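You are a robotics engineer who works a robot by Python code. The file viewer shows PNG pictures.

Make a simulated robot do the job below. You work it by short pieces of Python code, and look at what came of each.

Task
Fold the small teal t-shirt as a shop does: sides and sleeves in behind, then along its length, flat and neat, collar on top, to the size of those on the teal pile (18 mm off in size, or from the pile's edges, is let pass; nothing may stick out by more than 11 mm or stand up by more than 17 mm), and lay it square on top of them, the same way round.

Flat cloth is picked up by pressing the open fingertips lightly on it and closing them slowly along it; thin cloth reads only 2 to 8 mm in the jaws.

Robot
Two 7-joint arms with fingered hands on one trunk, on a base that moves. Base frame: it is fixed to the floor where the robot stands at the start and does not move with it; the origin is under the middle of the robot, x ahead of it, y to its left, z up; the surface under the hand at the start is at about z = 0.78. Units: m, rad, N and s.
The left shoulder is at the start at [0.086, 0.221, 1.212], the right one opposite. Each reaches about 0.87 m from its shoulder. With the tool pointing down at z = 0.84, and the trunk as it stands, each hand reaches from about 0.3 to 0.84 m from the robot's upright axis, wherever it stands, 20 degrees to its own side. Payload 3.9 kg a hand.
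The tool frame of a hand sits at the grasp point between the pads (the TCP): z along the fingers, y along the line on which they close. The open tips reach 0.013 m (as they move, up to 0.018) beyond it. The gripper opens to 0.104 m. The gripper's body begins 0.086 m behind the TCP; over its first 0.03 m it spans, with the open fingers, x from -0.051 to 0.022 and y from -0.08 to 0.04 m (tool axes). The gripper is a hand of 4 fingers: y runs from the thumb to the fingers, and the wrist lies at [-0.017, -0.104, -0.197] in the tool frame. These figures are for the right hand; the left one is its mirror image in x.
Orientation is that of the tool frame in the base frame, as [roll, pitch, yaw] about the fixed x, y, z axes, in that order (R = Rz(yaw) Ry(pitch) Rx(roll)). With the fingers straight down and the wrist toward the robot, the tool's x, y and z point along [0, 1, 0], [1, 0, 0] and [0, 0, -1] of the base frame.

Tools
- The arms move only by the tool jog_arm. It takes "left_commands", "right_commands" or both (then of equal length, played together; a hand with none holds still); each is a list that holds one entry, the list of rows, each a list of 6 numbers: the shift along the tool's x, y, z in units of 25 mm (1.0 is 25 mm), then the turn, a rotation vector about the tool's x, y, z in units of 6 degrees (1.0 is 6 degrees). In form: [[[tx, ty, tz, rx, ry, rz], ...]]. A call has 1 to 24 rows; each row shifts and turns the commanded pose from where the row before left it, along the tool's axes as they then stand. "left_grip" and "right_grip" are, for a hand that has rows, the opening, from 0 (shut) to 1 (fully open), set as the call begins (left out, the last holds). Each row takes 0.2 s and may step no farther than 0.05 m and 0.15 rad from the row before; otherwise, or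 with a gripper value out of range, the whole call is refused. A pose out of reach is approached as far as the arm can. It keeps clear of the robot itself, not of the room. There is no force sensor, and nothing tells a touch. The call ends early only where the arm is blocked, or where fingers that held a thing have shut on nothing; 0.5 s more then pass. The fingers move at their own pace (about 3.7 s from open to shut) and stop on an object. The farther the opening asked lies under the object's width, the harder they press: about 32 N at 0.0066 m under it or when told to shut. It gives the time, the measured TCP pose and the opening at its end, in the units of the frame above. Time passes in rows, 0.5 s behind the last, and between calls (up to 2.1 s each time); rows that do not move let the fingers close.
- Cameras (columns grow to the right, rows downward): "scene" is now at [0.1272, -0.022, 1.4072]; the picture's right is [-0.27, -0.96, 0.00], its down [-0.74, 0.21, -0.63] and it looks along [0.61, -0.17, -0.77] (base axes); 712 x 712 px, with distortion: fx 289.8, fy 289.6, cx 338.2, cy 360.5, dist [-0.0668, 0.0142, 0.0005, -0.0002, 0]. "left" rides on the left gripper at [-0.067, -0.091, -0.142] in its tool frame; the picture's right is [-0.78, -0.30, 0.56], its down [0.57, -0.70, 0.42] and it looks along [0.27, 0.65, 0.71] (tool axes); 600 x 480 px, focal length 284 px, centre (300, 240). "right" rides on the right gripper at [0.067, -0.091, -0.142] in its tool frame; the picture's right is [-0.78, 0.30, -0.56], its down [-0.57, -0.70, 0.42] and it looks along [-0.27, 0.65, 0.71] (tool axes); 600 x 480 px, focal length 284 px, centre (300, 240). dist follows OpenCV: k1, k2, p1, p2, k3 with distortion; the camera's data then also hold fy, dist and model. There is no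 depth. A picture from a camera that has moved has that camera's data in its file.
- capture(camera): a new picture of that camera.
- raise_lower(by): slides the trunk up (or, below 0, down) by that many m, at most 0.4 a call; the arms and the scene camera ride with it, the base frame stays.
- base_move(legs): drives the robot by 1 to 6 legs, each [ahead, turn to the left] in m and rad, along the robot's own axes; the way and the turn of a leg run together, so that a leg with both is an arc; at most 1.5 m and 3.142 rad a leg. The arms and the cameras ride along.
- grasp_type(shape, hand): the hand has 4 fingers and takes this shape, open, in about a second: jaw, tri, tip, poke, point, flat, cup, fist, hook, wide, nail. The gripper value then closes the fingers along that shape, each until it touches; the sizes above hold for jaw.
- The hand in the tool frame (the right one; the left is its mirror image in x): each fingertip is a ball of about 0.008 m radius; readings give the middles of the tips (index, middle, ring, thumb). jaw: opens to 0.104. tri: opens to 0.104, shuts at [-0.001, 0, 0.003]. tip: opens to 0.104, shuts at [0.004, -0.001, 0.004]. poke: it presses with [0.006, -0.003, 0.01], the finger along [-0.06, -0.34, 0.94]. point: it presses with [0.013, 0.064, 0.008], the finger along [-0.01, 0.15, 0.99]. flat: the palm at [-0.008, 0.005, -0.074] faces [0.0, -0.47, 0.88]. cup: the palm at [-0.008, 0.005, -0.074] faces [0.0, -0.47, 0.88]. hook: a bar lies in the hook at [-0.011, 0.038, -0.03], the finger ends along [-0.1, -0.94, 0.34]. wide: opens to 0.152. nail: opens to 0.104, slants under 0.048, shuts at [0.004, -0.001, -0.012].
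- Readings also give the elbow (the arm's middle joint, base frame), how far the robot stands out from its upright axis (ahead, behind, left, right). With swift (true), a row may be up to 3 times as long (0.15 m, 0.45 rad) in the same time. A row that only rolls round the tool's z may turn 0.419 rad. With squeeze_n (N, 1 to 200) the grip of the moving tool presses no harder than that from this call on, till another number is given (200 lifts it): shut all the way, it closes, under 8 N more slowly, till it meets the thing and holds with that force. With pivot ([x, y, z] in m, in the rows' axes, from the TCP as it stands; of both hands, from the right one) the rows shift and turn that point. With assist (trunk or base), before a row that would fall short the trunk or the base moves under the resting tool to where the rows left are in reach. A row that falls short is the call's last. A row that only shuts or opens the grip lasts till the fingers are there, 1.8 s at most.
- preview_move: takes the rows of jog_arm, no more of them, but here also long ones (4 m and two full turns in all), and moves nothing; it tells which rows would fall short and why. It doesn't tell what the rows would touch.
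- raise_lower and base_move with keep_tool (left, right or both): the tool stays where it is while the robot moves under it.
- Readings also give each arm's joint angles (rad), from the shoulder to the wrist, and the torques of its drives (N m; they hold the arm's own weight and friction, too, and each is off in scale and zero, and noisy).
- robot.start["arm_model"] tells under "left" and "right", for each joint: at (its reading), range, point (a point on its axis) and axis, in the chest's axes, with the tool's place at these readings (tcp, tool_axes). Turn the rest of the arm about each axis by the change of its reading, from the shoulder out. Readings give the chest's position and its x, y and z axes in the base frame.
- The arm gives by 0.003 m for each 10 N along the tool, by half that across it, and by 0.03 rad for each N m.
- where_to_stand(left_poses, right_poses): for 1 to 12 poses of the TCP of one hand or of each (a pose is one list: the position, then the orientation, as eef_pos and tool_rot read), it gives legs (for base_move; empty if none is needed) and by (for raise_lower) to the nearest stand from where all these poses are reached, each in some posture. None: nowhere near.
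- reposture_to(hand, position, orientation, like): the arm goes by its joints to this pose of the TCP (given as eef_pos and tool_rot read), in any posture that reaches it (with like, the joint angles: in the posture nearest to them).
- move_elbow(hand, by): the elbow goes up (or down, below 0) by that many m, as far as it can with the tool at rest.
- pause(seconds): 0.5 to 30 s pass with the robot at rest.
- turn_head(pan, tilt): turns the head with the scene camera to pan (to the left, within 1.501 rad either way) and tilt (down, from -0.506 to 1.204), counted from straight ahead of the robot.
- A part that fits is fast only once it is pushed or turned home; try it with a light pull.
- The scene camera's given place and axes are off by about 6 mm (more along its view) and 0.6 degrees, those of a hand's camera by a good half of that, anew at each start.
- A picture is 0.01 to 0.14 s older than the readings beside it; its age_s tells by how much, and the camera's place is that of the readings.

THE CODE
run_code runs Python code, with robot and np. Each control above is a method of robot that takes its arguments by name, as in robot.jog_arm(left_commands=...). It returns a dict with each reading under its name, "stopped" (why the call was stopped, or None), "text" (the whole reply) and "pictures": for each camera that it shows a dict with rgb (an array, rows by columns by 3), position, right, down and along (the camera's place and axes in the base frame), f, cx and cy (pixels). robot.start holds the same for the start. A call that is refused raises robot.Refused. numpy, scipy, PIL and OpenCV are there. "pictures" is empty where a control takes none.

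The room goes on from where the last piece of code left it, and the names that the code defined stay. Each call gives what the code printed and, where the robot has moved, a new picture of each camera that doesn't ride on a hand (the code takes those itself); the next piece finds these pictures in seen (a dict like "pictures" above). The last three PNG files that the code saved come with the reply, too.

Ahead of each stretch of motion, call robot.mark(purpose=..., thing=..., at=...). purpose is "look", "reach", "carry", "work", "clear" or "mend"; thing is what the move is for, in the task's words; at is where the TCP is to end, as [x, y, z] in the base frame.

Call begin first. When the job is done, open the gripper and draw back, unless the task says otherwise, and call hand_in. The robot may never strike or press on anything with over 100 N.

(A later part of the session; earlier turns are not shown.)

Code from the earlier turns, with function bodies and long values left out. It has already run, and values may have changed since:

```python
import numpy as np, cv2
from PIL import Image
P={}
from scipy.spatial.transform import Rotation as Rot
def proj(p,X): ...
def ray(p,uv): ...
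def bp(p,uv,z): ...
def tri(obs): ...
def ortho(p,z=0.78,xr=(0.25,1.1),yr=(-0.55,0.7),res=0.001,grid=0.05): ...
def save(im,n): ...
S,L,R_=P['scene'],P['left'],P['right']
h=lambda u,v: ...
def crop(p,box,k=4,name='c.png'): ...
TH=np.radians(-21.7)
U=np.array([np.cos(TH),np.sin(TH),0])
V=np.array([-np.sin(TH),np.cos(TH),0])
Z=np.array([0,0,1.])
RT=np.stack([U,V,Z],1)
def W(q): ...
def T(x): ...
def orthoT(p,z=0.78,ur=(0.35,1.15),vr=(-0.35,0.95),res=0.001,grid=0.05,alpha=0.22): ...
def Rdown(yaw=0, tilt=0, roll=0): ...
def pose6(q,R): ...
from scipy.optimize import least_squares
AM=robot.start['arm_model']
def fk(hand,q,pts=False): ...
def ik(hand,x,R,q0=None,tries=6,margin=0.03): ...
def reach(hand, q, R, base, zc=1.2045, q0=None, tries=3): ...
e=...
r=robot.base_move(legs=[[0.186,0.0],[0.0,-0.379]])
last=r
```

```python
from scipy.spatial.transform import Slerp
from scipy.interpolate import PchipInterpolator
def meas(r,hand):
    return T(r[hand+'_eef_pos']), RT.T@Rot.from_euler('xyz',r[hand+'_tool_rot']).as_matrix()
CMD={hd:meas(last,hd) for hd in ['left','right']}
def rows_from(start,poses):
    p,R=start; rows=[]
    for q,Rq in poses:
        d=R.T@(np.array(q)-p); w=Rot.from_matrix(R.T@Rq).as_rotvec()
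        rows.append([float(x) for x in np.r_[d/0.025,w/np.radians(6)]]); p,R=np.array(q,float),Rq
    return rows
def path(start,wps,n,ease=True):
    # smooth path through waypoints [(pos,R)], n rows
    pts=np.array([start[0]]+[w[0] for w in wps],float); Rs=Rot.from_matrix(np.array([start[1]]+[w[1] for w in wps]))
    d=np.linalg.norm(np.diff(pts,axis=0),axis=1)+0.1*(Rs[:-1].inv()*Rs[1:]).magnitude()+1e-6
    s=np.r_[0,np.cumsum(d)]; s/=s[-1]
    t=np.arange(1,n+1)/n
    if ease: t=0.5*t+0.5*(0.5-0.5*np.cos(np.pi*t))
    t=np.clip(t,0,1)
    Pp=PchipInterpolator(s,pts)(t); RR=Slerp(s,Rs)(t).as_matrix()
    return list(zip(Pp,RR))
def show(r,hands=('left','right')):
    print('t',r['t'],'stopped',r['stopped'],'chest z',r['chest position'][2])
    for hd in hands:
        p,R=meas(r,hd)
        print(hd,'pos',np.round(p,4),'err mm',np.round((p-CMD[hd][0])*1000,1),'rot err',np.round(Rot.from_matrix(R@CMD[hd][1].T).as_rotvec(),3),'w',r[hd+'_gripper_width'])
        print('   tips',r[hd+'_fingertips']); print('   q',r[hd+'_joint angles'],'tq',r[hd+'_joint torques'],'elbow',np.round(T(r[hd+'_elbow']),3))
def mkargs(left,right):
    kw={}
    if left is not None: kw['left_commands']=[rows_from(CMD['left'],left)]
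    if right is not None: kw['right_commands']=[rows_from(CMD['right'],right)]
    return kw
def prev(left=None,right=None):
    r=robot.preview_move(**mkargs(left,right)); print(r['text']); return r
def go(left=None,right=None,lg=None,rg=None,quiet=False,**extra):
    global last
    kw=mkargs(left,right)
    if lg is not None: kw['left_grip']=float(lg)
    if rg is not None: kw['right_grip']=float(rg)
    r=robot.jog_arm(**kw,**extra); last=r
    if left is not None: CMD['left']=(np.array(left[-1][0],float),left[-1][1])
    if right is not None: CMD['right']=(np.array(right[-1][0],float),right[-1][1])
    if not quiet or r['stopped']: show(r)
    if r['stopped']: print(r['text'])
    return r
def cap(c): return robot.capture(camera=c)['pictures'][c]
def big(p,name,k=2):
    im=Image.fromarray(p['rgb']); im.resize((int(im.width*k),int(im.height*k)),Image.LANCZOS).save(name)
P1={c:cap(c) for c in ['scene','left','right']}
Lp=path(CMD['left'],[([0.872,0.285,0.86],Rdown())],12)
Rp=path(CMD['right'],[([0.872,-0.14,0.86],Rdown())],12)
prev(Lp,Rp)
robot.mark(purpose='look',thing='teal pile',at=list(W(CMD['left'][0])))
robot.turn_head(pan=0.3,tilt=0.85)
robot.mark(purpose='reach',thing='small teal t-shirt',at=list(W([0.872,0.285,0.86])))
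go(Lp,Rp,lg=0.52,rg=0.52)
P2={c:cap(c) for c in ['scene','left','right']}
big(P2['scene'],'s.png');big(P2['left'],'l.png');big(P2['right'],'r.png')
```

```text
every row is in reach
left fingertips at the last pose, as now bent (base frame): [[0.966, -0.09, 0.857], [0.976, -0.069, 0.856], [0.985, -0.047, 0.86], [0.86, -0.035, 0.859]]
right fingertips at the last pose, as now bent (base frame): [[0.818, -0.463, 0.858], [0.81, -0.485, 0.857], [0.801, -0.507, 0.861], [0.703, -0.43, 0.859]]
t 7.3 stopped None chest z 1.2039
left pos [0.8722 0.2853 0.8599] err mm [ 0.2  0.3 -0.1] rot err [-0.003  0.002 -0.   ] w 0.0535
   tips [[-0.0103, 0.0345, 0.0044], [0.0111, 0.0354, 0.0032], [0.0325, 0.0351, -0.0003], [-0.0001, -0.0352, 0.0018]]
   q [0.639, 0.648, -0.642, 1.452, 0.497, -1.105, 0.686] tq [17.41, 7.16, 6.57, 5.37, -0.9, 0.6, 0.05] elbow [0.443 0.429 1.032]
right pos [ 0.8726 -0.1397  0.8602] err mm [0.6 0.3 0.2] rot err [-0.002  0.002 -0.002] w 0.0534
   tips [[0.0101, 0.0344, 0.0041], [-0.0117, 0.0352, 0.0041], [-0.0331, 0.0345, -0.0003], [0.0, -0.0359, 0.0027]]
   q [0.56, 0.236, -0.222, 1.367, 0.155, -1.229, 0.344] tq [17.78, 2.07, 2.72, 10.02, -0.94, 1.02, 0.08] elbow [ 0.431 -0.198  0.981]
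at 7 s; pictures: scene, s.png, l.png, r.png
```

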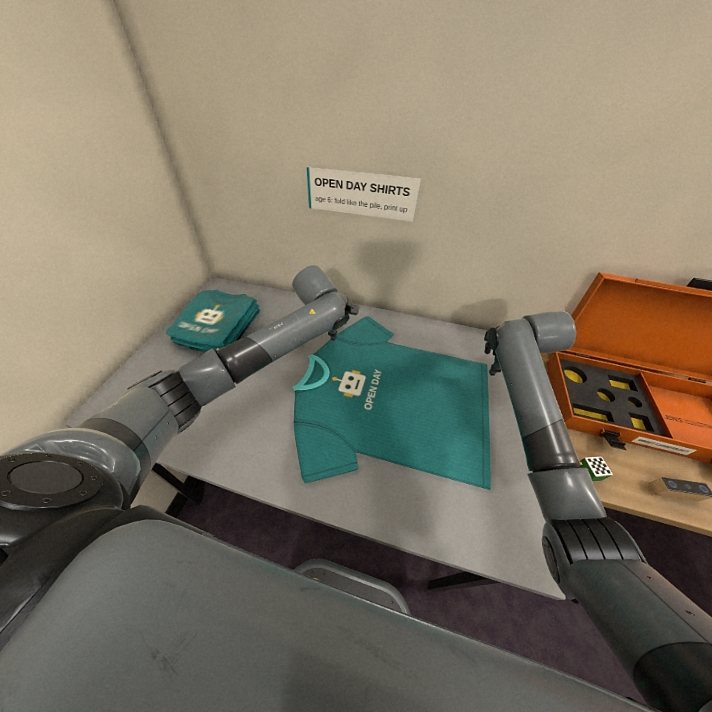

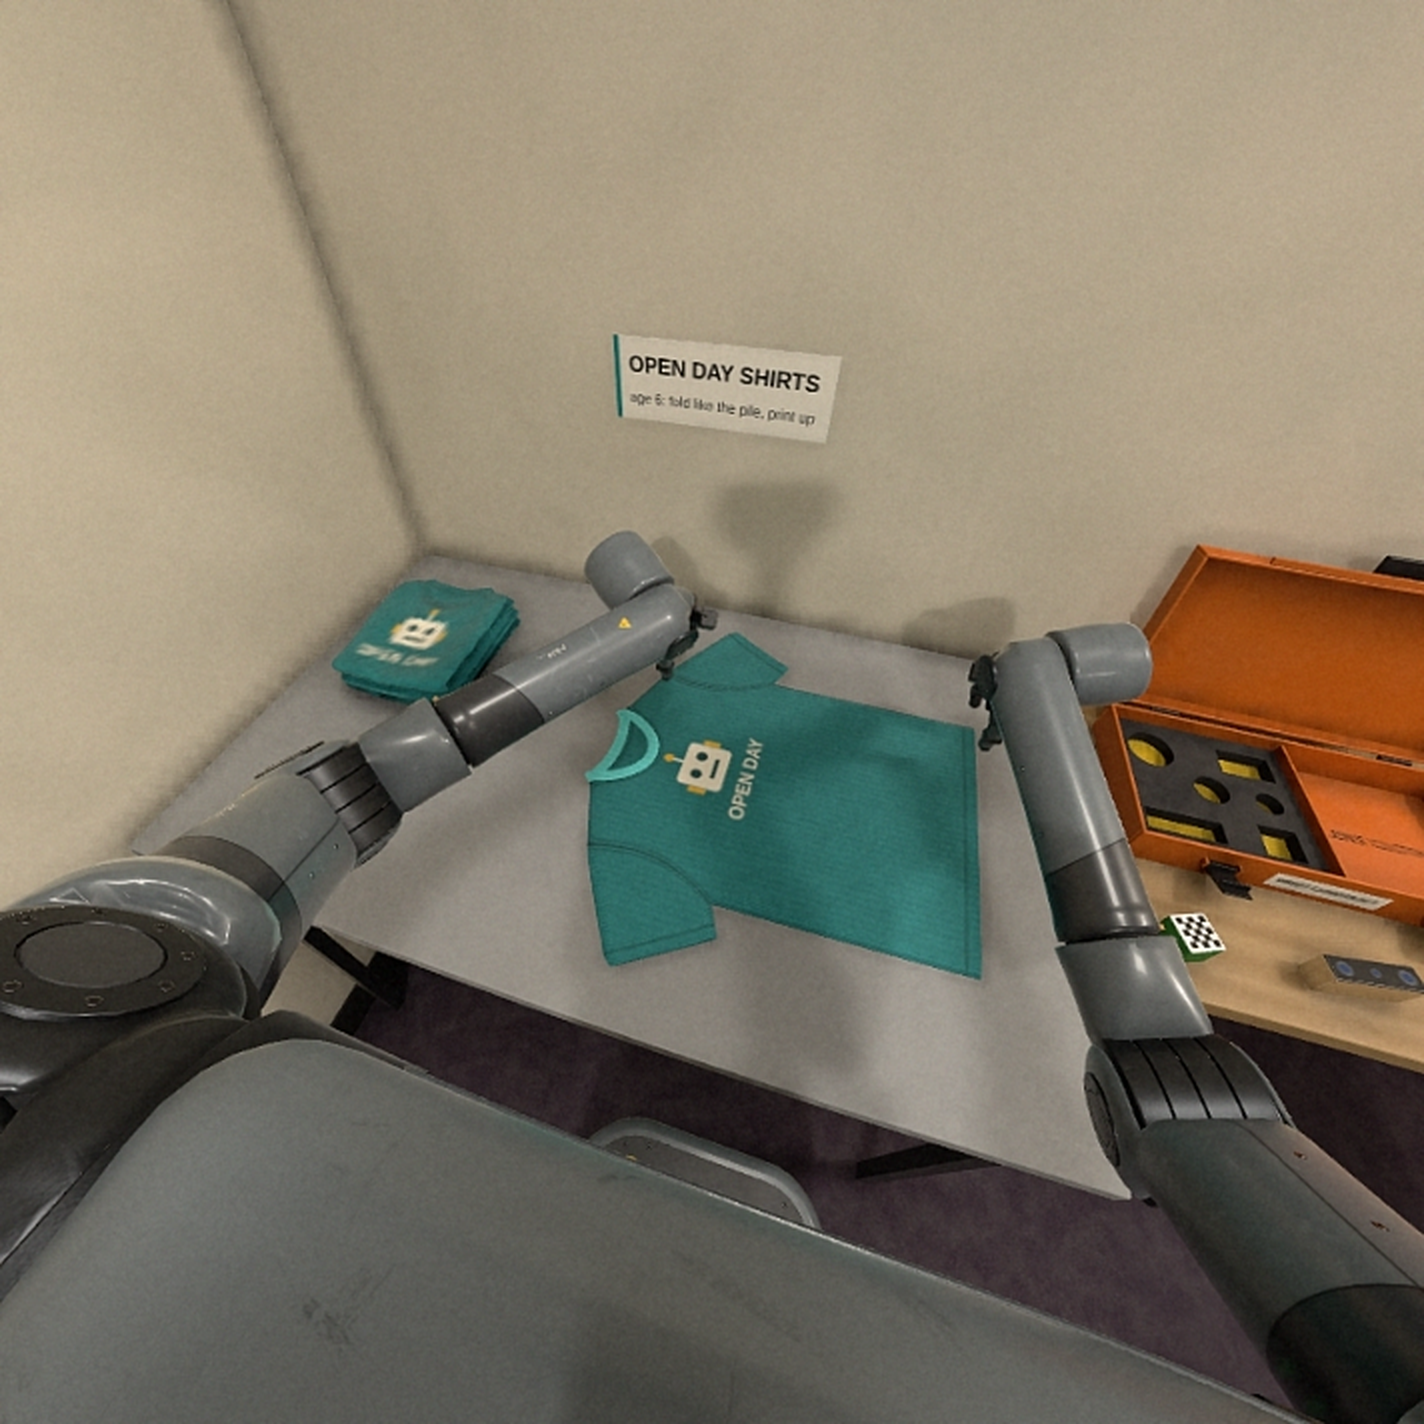

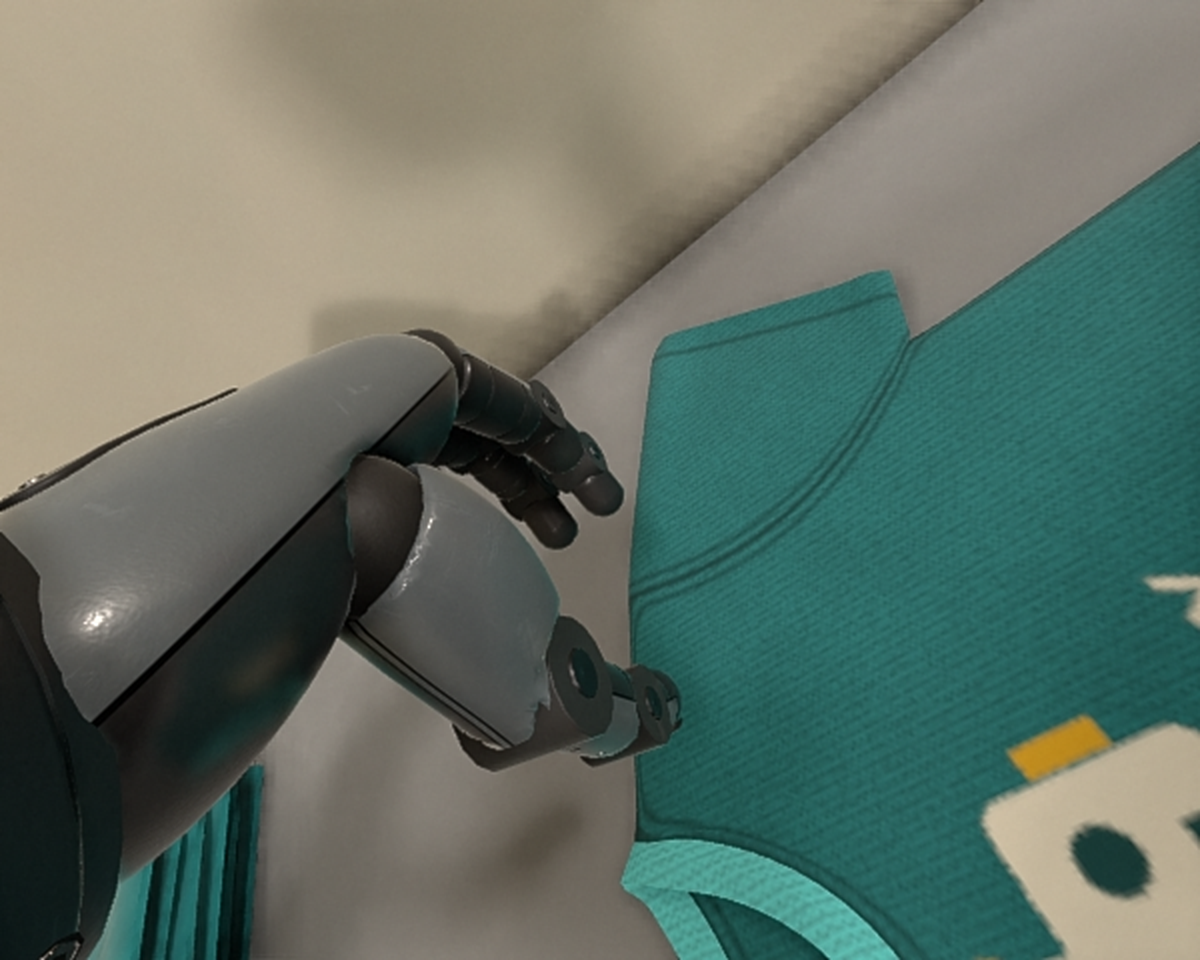

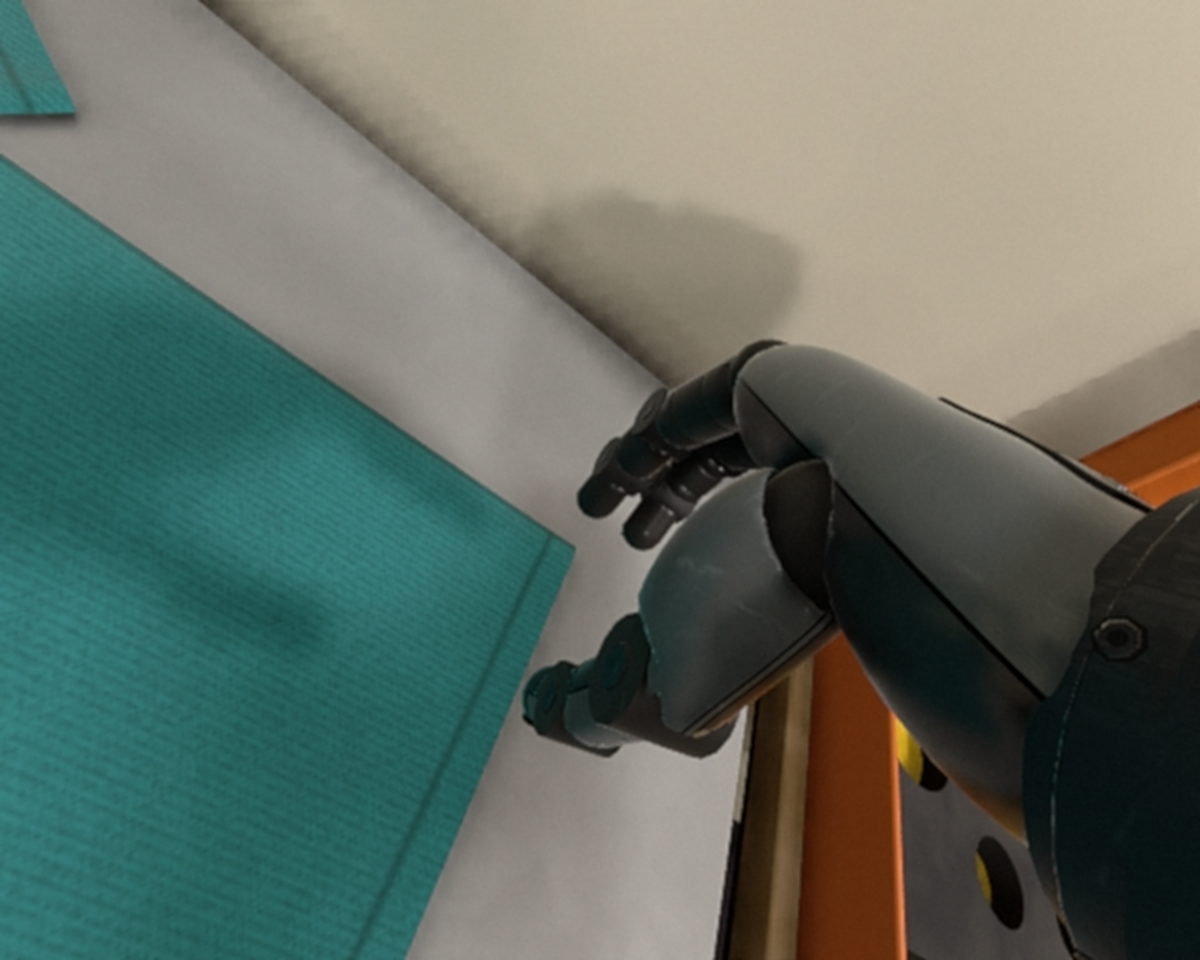

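```python
pics={('s',0):P['scene'],('l',0):P['left'],('r',0):P['right'],('s',1):P1['scene'],('l',1):P1['left'],('r',1):P1['right'],('s',2):P2['scene'],('l',2):P2['left'],('r',2):P2['right']}
ims=[orthoT(p,ur=(0.42,1.12),vr=(-0.25,0.42),res=0.0014) for p in pics.values()]
save(np.vstack([np.hstack(ims[i*3:i*3+3]) for i in range(3)]),'all.png')
crop(P2['scene'],(155,278,275,363),10,'c1.png')
```

```text
at 7 s; pictures: all.png, c1.png
```

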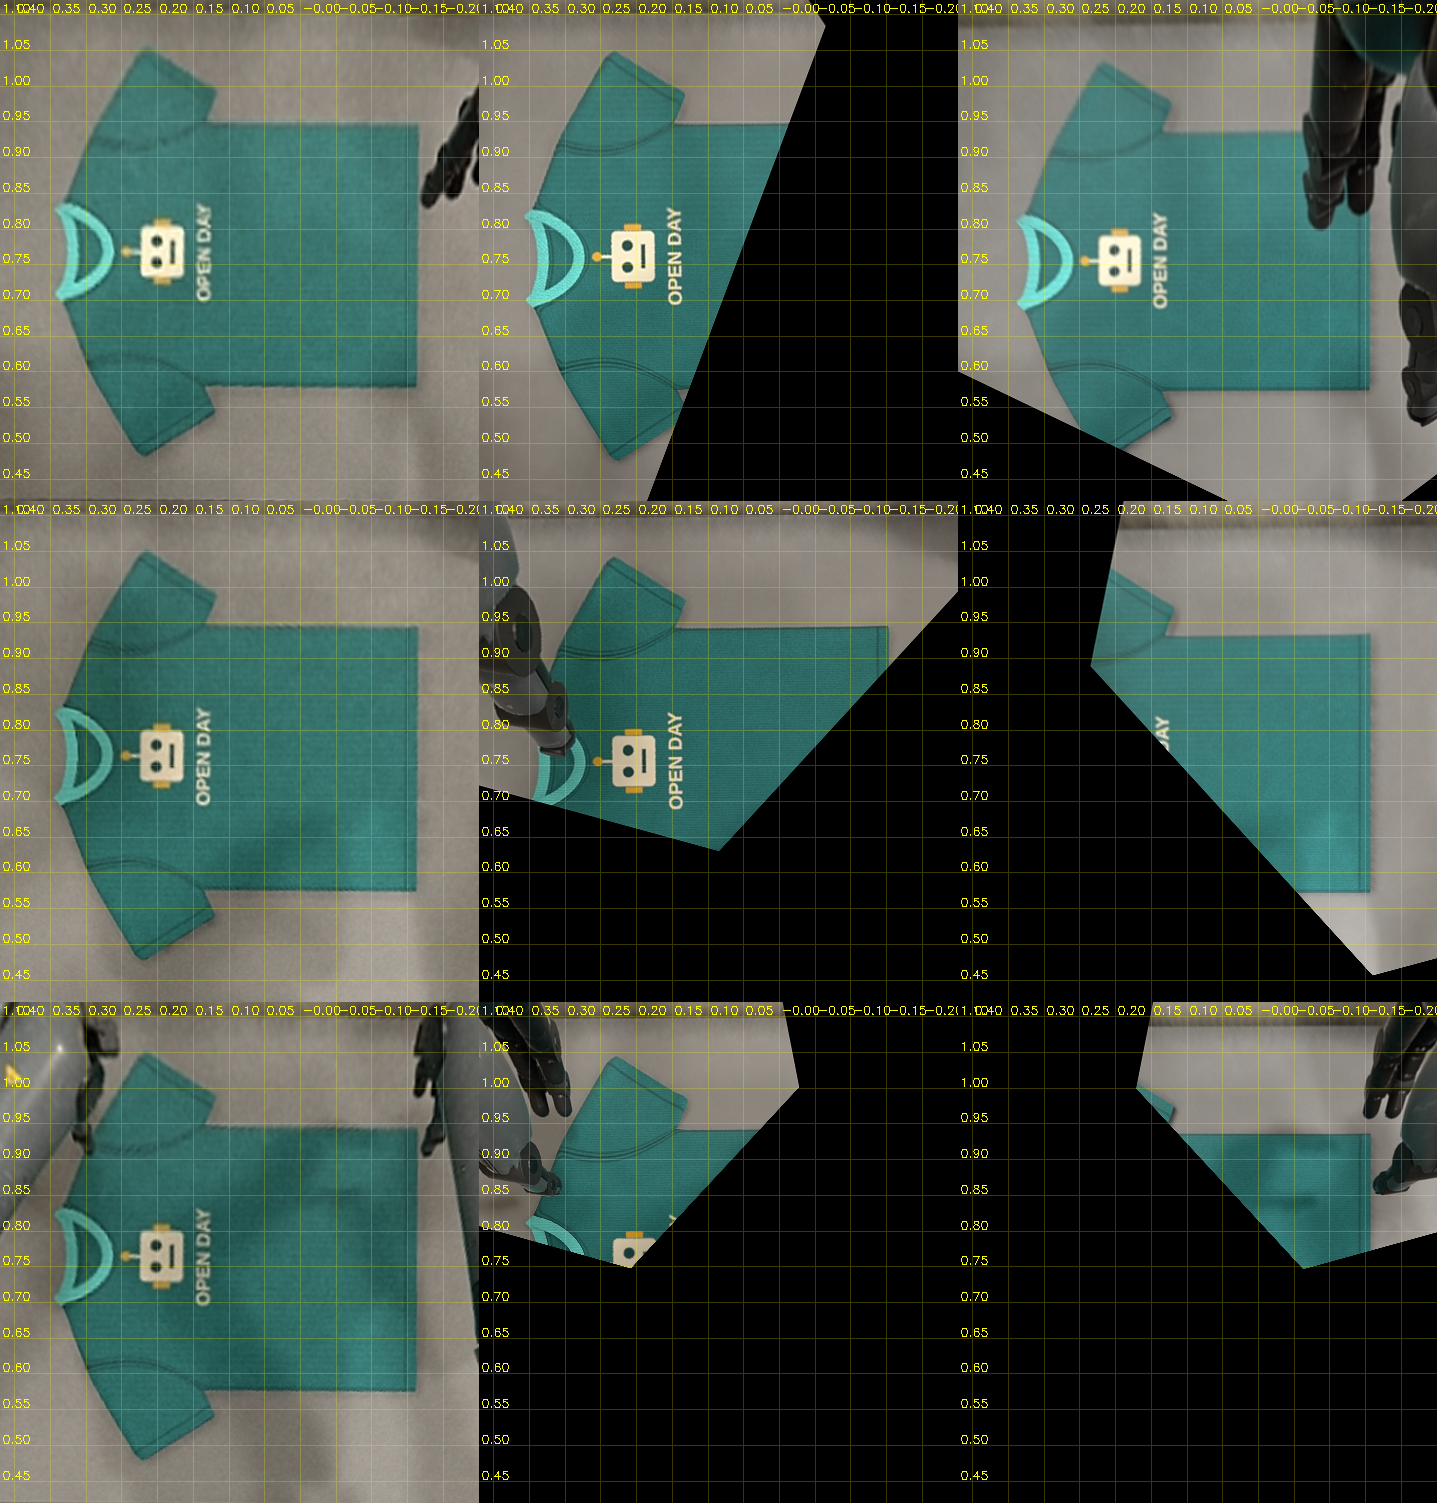

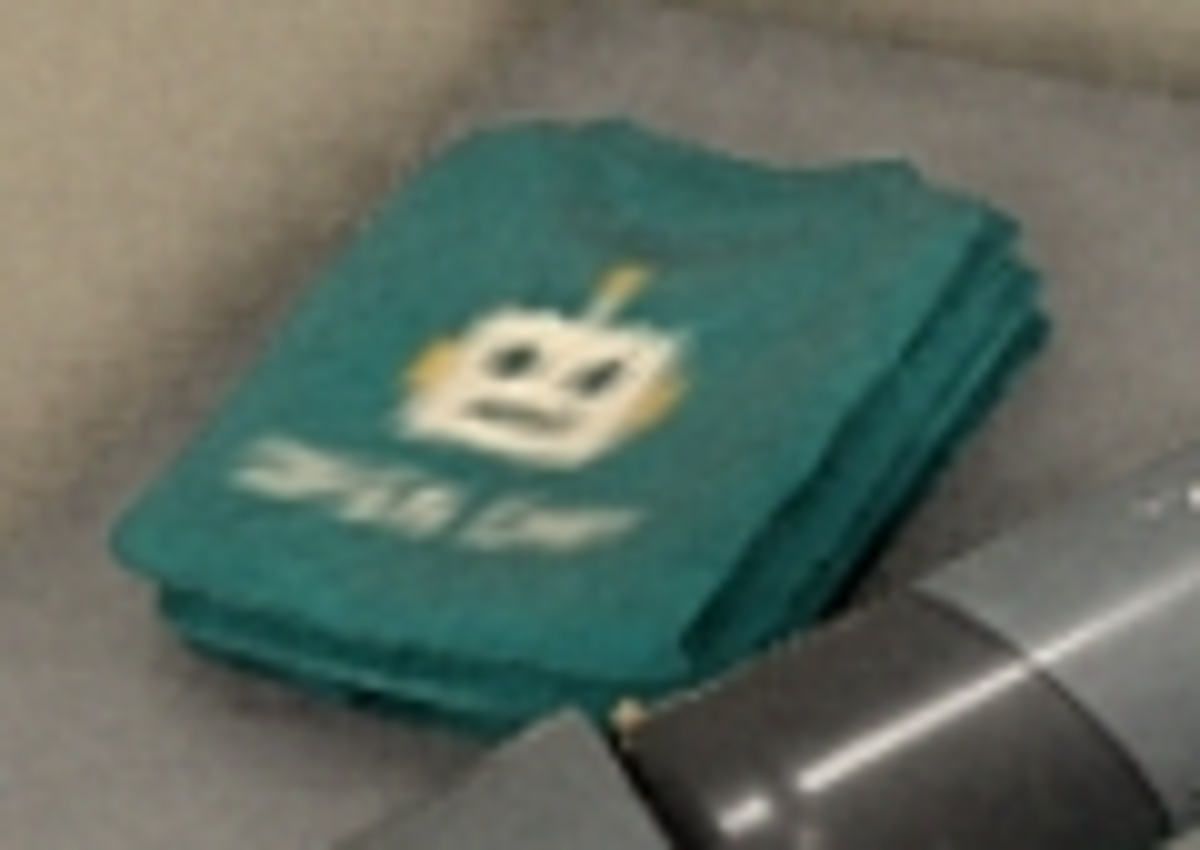

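```python
feat={'colN':(0.703,0.335),'colF':(0.825,0.335),'ant':(0.764,0.245),'face':(0.764,0.195),'slF':(1.04,0.215),'slF2':(0.985,0.125),'pitF':(0.945,0.13),'hemF':(0.943,-0.163),'hemN':(0.577,-0.162),'slN2':(0.54,0.125),'slN':(0.487,0.22)}
vis={('s',0):list(feat),('s',1):list(feat),('s',2):list(feat),
('l',0):['colN','colF','ant','face','slF','slF2','pitF','slN'],('r',0):['colN','colF','ant','face','slF','slF2','pitF','hemN','slN2'],
('l',1):['ant','face','slF','slF2','pitF','hemF'],('r',1):['slF2','pitF','hemF','hemN'],('l',2):['slF','slF2','pitF'],('r',2):['hemF']}
def patch(p,c,rad,z=0.78):
    im=orthoT(p,z,(c[0]-rad,c[0]+rad-1e-6),(c[1]-rad,c[1]+rad-1e-6),0.0005,0).astype(np.float32)
    f=(im[...,0])/(im[...,1]+5); return cv2.GaussianBlur(f,(0,0),3), im.sum(-1)>0
obs=[]
for k,p in pics.items():
    for n in vis[k]:
        c=feat[n]; t,_=patch(pics[('s',2)],c,0.018); im,ok=patch(p,c,0.042)
        m=cv2.matchTemplate(im,t,cv2.TM_CCOEFF_NORMED); _,mx,_,loc=cv2.minMaxLoc(m)
        du=-(loc[1]-48)*0.0005; dv=-(loc[0]-48)*0.0005
        if mx>0.9: obs.append((k,n,proj(p,W([c[0]+du,c[1]+dv,0.78]))))
        else: print('skip',k,n,mx)
obs.append((('l',2),'slF',None)) if False else None
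def corr(p,x):
    Rc=np.stack([p['right'],p['down'],p['along']],1); q=dict(p)
    Rn=Rc@Rot.from_rotvec(x[:3]).as_matrix(); q['right'],q['down'],q['along']=Rn.T; q['position']=p['position']+Rc@x[3:6]; return q
names=list(feat); keys=list(pics)
def unpack(x):
    cam={c:x[6*i:6*i+6] for i,c in enumerate('slr')}; zt=x[18]; F=x[19:19+2*len(names)].reshape(-1,2); off=x[19+2*len(names):].reshape(-1,6)
    return cam,zt,F,off
def res(x):
    cam,zt,F,off=unpack(x); out=[]
    pc={k:corr(pics[k],cam[k[0]]+off[i]) for i,k in enumerate(keys)}
    for k,n,uv in obs:
        f=F[names.index(n)]; out+=list((proj(pc[k],W([f[0],f[1],zt]))-uv)/0.5)
    for c,s in zip('slr',[1,0.55,0.55]): out+=list(cam[c][:3]/(0.007*s))+list(cam[c][3:]/(0.005*s))
    for i,k in enumerate(keys): out+=list(off[i][:3]/(0.001 if k[0]=='s' else 0.003))+list(off[i][3:]/(0.001 if k[0]=='s' else 0.002))
    return np.array(out)
x0=np.r_[np.zeros(18),0.78,np.array([feat[n] for n in names]).ravel(),np.zeros(6*len(keys))]
s=least_squares(res,x0,loss='soft_l1'); cam,zt,F,off=unpack(s.x)
cov=np.linalg.inv(s.jac.T@s.jac)
print('zt',zt,np.sqrt(cov[18,18]),'rms',np.sqrt(np.mean(s.fun[:2*len(obs)]**2))*0.5)
for c in cam: print(c,np.round(cam[c],4))
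for n,f in zip(names,F): print(n,np.round(f,4))
CAM={'scene':cam['s'],'left':cam['l'],'right':cam['r']}
def capc(c): return corr(cap(c),CAM[c])
S2=corr(P2['scene'],cam['s']);S0=corr(P['scene'],cam['s'])
c2=lambda x,y:np.array([155+x/10-0.5,278+y/10-0.5]); c0=lambda x,y:np.array([120+x/8-0.5,240+y/8-0.5])
for a,b in [(c2(598,378),c0(412,375)),(c2(515,410),c0(352,410)),(c2(628,280),c0(422,308))]:
    X,e=tri([(S2,a),(S0,b)]); print(T(X),e)
save(np.hstack([orthoT(S2,0.83,(0.68,1.1),(0.5,0.9),0.0006,0.02),orthoT(S0,0.83,(0.68,1.1),(0.5,0.9),0.0006,0.02)]),'pile.png')
```

```text
skip ('s', 0) hemF 0.8771212697029114
skip ('s', 1) hemF 0.8816044330596924
skip ('l', 1) hemF 0.8846879005432129
skip ('r', 1) hemF 0.889289915561676
skip ('r', 2) hemF 0.8859201669692993
zt 0.7835393557631641 0.0035452190785410405 rms 0.1740991357707159
s [ 0.0004 -0.0047 -0.0095 -0.0059  0.0043  0.0031]
l [0.0003 0.0041 0.0044 0.0017 0.0001 0.0009]
r [ 0.0075 -0.0038  0.002   0.0013 -0.0009 -0.005 ]
colN [0.6933 0.3391]
colF [0.8133 0.3405]
ant [0.7542 0.2515]
face [0.7549 0.2023]
slF [1.0275 0.225 ]
slF2 [0.974  0.1352]
pitF [0.9354 0.1402]
hemF [ 0.9362 -0.1497]
hemN [ 0.5743 -0.152 ]
slN2 [0.5339 0.1308]
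slN [0.4812 0.224 ]
[0.83298692 0.66027352 0.83988372] [array([-0.1, -0. ]), array([0.1, 0. ])]
[0.82408019 0.68888298 0.82718618] [array([-0.,  0.]), array([ 0., -0.])]
[0.87501233 0.67645413 0.84218722] [array([-0.1, -0. ]), array([0.1, 0. ])]
at 7 s; pictures: pile.png
```

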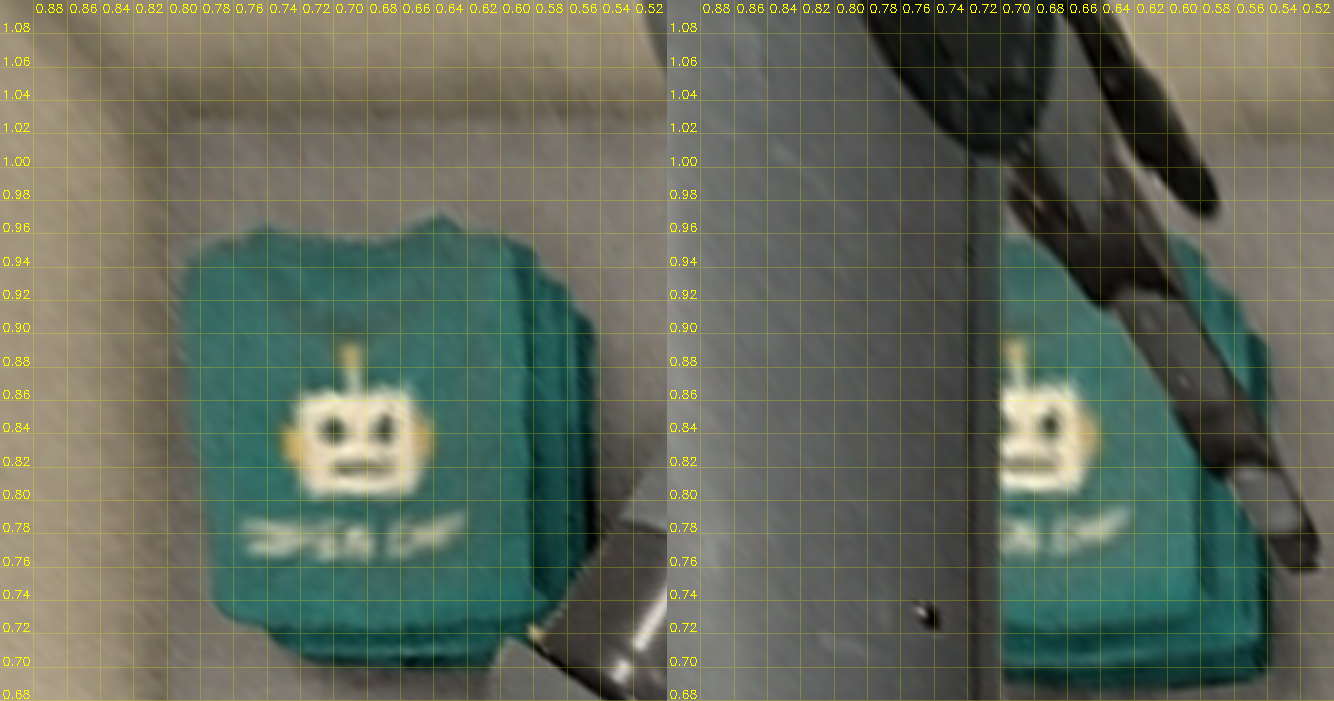

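```python
robot.mark(purpose='reach',thing='small teal t-shirt',at=list(W([0.858,0.292,0.795])))
gl=np.array([0.858,0.292,0]);gr=np.array([0.858,-0.127,0])
r=go(path(CMD['left'],[(gl+Z*0.825,Rdown()),(gl+Z*0.798,Rdown())],6),path(CMD['right'],[(gr+Z*0.825,Rdown()),(gr+Z*0.798,Rdown())],6))
r=go([(gl+Z*0.795,Rdown())],[(gr+Z*0.795,Rdown())])
def hands(name='h.png',k=1.3):
    a,b=capc('left'),capc('right'); im=Image.fromarray(np.hstack([a['rgb'],b['rgb']])); im.resize((int(im.width*k),int(im.height*k)),Image.LANCZOS).save(name); return a,b
def hzoom(name='hz.png'):
    a,b=capc('left'),capc('right'); im=Image.fromarray(np.hstack([a['rgb'][180:440,200:440],b['rgb'][180:440,160:400]])); im.resize((im.width*3,im.height*3),Image.BICUBIC).save(name); return a,b
hands();hzoom()
```

```text
t 8.8 stopped None chest z 1.2037
left pos [0.8581 0.2923 0.7976] err mm [ 0.1  0.3 -0.4] rot err [-0.001  0.    -0.   ] w 0.0535
   tips [[-0.0103, 0.0345, 0.0044], [0.0111, 0.0354, 0.0032], [0.0325, 0.0351, -0.0003], [-0.0001, -0.0352, 0.0018]]
   q [0.565, 0.632, -0.695, 1.389, 0.436, -0.97, 0.719] tq [16.41, 6.28, 6.12, 5.25, -0.85, 0.63, 0.01] elbow [0.426 0.429 1.016]
right pos [ 0.8582 -0.127   0.798 ] err mm [0.2 0.  0. ] rot err [-0.002  0.    -0.002] w 0.0534
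   tips [[0.0101, 0.0344, 0.0041], [-0.0117, 0.0352, 0.0041], [-0.0331, 0.0345, -0.0003], [0.0, -0.0359, 0.0027]]
   q [0.485, 0.248, -0.325, 1.314, 0.136, -1.087, 0.428] tq [16.58, 1.5, 3.32, 9.63, -0.98, 0.9, 0.06] elbow [ 0.411 -0.202  0.968]
t 9.4 stopped None chest z 1.2037
left pos [0.8584 0.2921 0.7949] err mm [ 0.4  0.1 -0.1] rot err [-0.003  0.    -0.   ] w 0.0535
   tips [[-0.0103, 0.0345, 0.0044], [0.0111, 0.0354, 0.0032], [0.0325, 0.0351, -0.0003], [-0.0001, -0.0352, 0.0018]]
   q [0.564, 0.628, -0.696, 1.381, 0.435, -0.963, 0.719] tq [16.97, 6.49, 5.97, 4.9, -0.77, 0.6, -0.04] elbow [0.425 0.428 1.015]
right pos [ 0.8581 -0.127   0.795 ] err mm [ 0.1 -0.   0. ] rot err [-0.002  0.    -0.002] w 0.0534
   tips [[0.0101, 0.0344, 0.0041], [-0.0117, 0.0352, 0.0041], [-0.0331, 0.0345, -0.0003], [0.0, -0.0359, 0.0027]]
   q [0.485, 0.246, -0.326, 1.307, 0.134, -1.079, 0.429] tq [16.79, 1.82, 2.96, 9.44, -0.95, 0.87, 0.08] elbow [ 0.411 -0.202  0.968]
at 9 s; pictures: scene, h.png, hz.png
```

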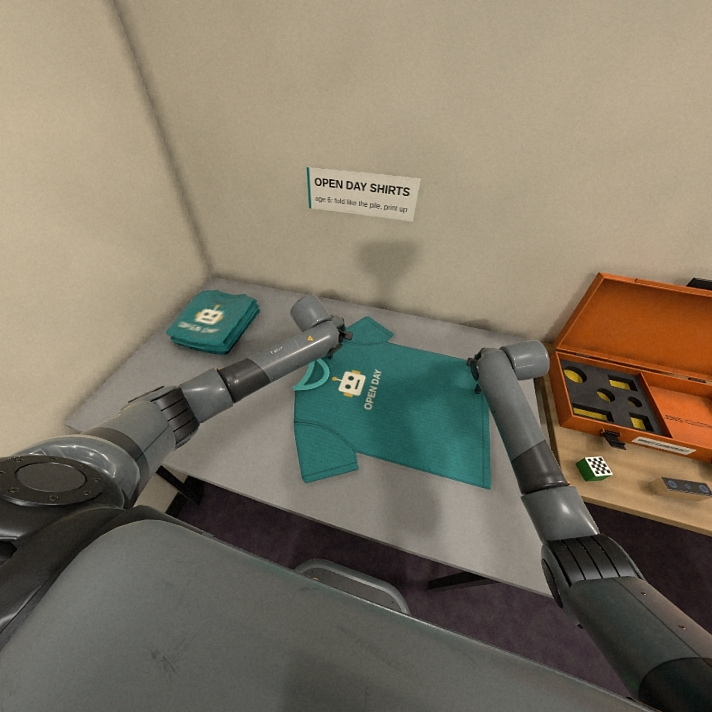

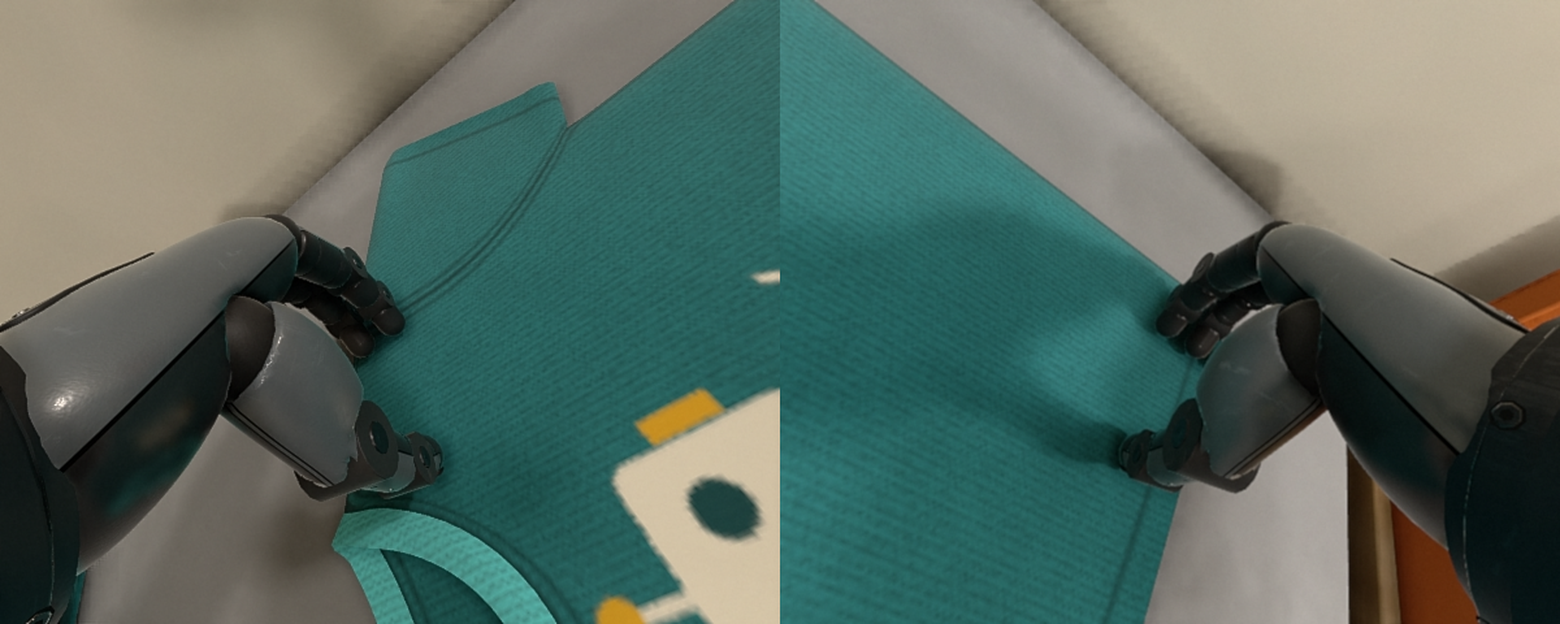

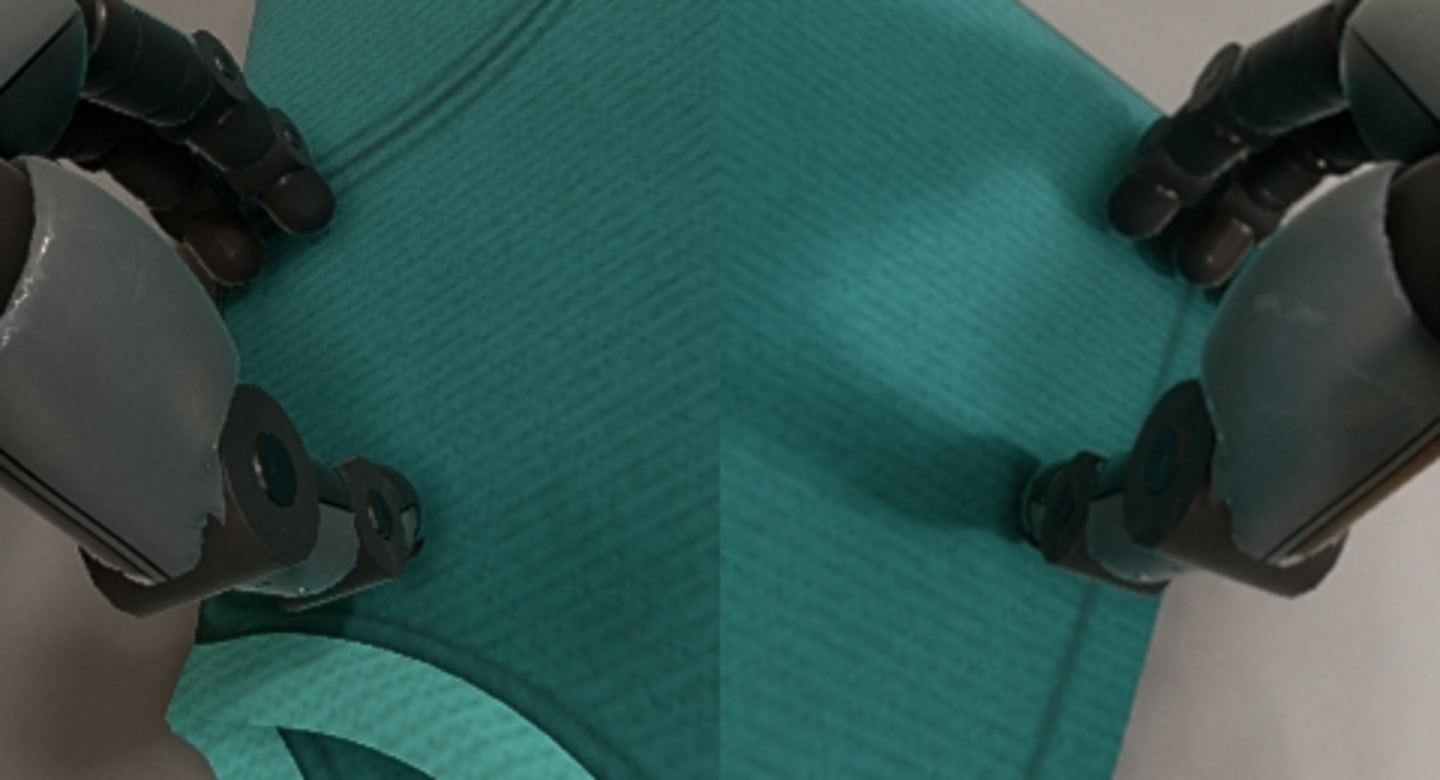

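```python
def jac(hand,r):
    q=np.array(r[hand+'_joint angles']); x,R=fk(hand,q); J=np.zeros((3,7))
    for i in range(7):
        d=np.zeros(7); d[i]=1e-4; J[:,i]=(fk(hand,q+d)[0]-x)/1e-4
    return J
SIG=np.array([0.3,0.25,0.2,0.2,0.05,0.04,0.04])
def fz(hand,r,ref):
    J=jac(hand,r)[2]; d=np.array(r[hand+'_joint torques'])-np.array(ref[hand+'_joint torques'])
    return -float((J/SIG)@(d/SIG)/((J/SIG)@(J/SIG)))
def touch(hs=('left','right'),step=0.002,zmin=0.780,thr=3.0,ref=None):
    ref=ref or last; todo=list(hs)
    while todo:
        kw={hd:[(CMD[hd][0]-Z*step,CMD[hd][1])] for hd in todo}
        r=go(**kw,quiet=True)
        for hd in list(todo):
            f=fz(hd,r,ref); print(hd,'cmd z %.4f meas %.4f F %.1f'%(CMD[hd][0][2],meas(r,hd)[0][2],f),r[hd+'_gripper_width'],[t[2] for t in r[hd+'_fingertips']])
            if f>thr or CMD[hd][0][2]-step<zmin: todo.remove(hd)
        if r['stopped']: break
    return r
ref0=last
r=touch(zmin=0.784); show(r); hzoom()
```

```text
left cmd z 0.7930 meas 0.7939 F 1.9 0.0535 [0.0044, 0.0032, -0.0003, 0.0018]
right cmd z 0.7930 meas 0.7936 F -0.0 0.0534 [0.0041, 0.0041, -0.0003, 0.0027]
left cmd z 0.7910 meas 0.7937 F 4.8 0.0534 [0.0044, 0.0032, -0.0003, 0.0018]
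right cmd z 0.7910 meas 0.7926 F 2.8 0.0534 [0.0041, 0.0041, -0.0003, 0.0027]
right cmd z 0.7890 meas 0.7923 F 5.5 0.0534 [0.0041, 0.0032, -0.0003, 0.0027]
t 11.4 stopped None chest z 1.2039
left pos [0.8582 0.292  0.7941] err mm [ 0.2 -0.   3.1] rot err [-0.002 -0.004 -0.   ] w 0.0554
   tips [[-0.0103, 0.0345, 0.0044], [0.0111, 0.0354, 0.0032], [0.0325, 0.0351, -0.0003], [-0.0005, -0.0349, 0.0041]]
   q [0.565, 0.623, -0.698, 1.374, 0.429, -0.958, 0.719] tq [13.69, 5.6, 4.29, 4.41, -0.12, 0.2, -0.07] elbow [0.425 0.426 1.014]
right pos [ 0.8581 -0.127   0.7923] err mm [ 0.1 -0.   3.3] rot err [-0.002 -0.006 -0.002] w 0.0534
   tips [[0.0101, 0.0344, 0.0041], [-0.0116, 0.0339, 0.0032], [-0.0331, 0.0345, -0.0003], [0.0, -0.0359, 0.0027]]
   q [0.485, 0.244, -0.328, 1.293, 0.131, -1.065, 0.431] tq [14.25, 1.37, 2.26, 7.37, -0.5, 0.21, 0.05] elbow [ 0.411 -0.202  0.968]
at 11 s; pictures: scene, hz.png
```

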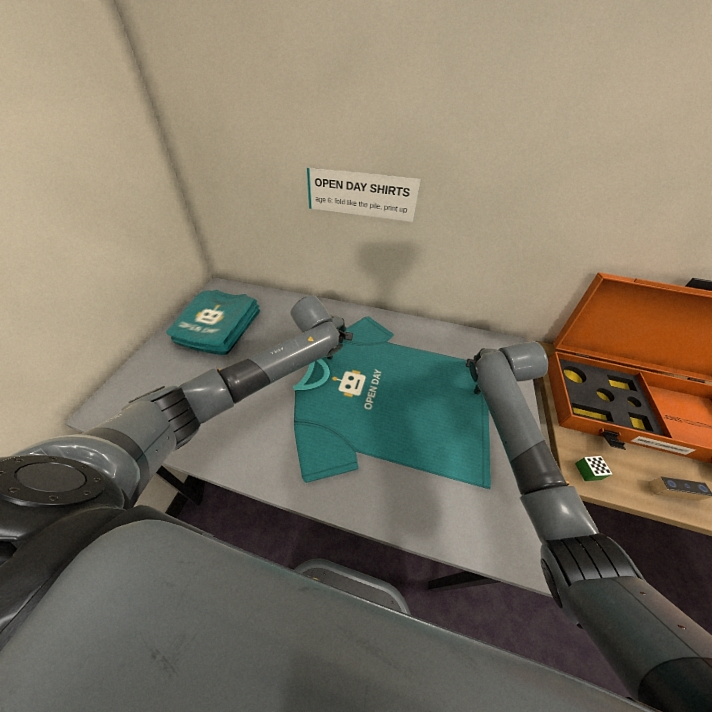

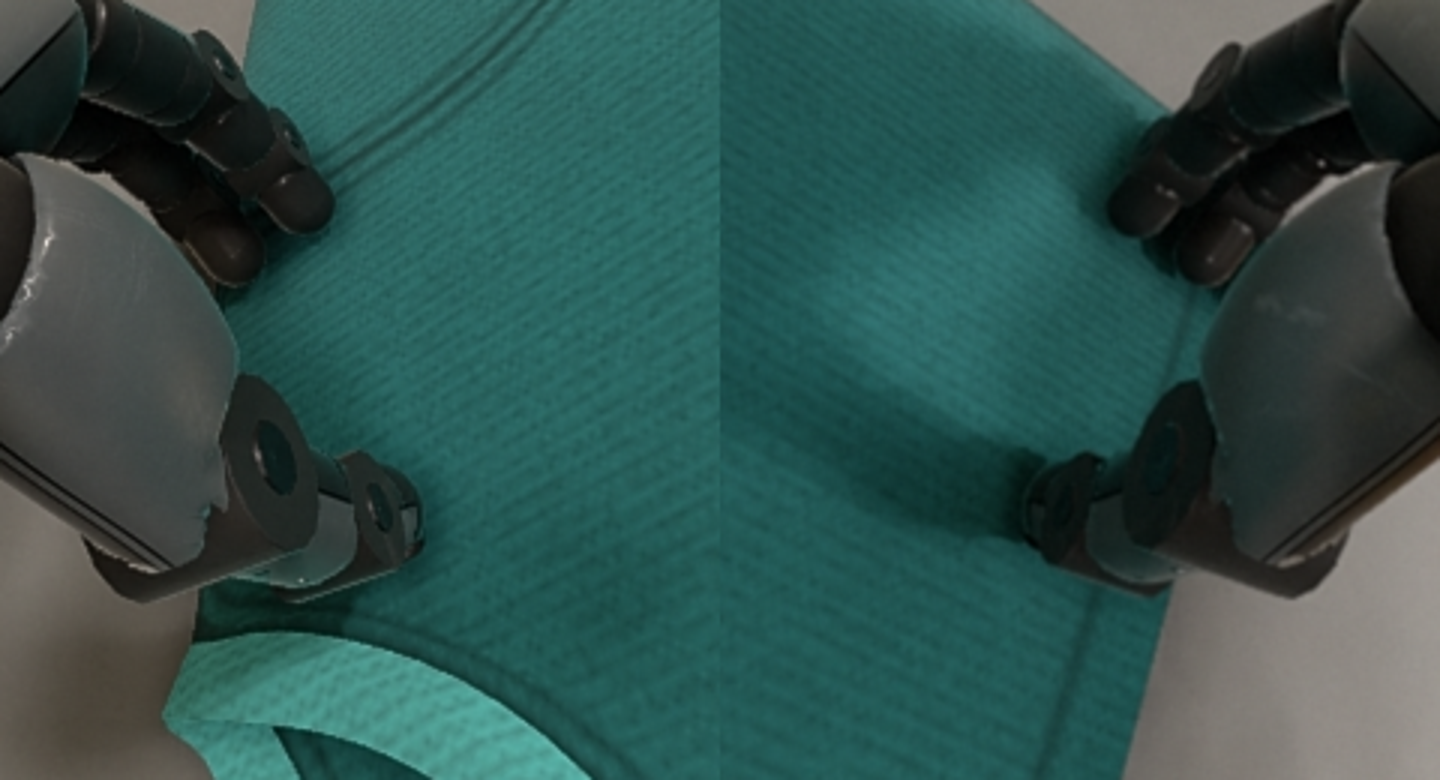

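```python
robot.mark(purpose='work',thing='small teal t-shirt',at=list(W(CMD['left'][0])))
r=go([CMD['left']]*10,[CMD['right']]*10,lg=0,rg=0)
print(fz('left',r,ref0),fz('right',r,ref0))
hands();hzoom()
```

```text
t 15.9 stopped None chest z 1.2038
left pos [0.8584 0.2911 0.7946] err mm [ 0.4 -0.9  3.6] rot err [-0.005 -0.004 -0.   ] w 0.0
   tips [[-0.0071, 0.0038, 0.0041], [0.0115, 0.0047, 0.0037], [0.0287, 0.0009, 0.001], [0.0004, -0.0133, 0.004]]
   q [0.565, 0.623, -0.698, 1.374, 0.431, -0.958, 0.719] tq [13.05, 6.53, 4.68, 3.44, -0.35, -0.06, -0.14] elbow [0.425 0.426 1.014]
right pos [ 0.8577 -0.1263  0.7932] err mm [-0.3  0.7  4.2] rot err [-0.002 -0.006 -0.002] w 0.0
   tips [[0.0066, 0.0039, 0.0039], [-0.0114, 0.0046, 0.0045], [-0.0294, 0.0009, 0.0001], [-0.0007, -0.0118, 0.0038]]
   q [0.485, 0.244, -0.328, 1.297, 0.133, -1.068, 0.431] tq [13.53, 2.52, 2.74, 6.42, -0.7, 0.1, -0.03] elbow [ 0.411 -0.202  0.968]
5.732921025541441 6.187057990062978
at 16 s; pictures: scene, h.png, hz.png
```

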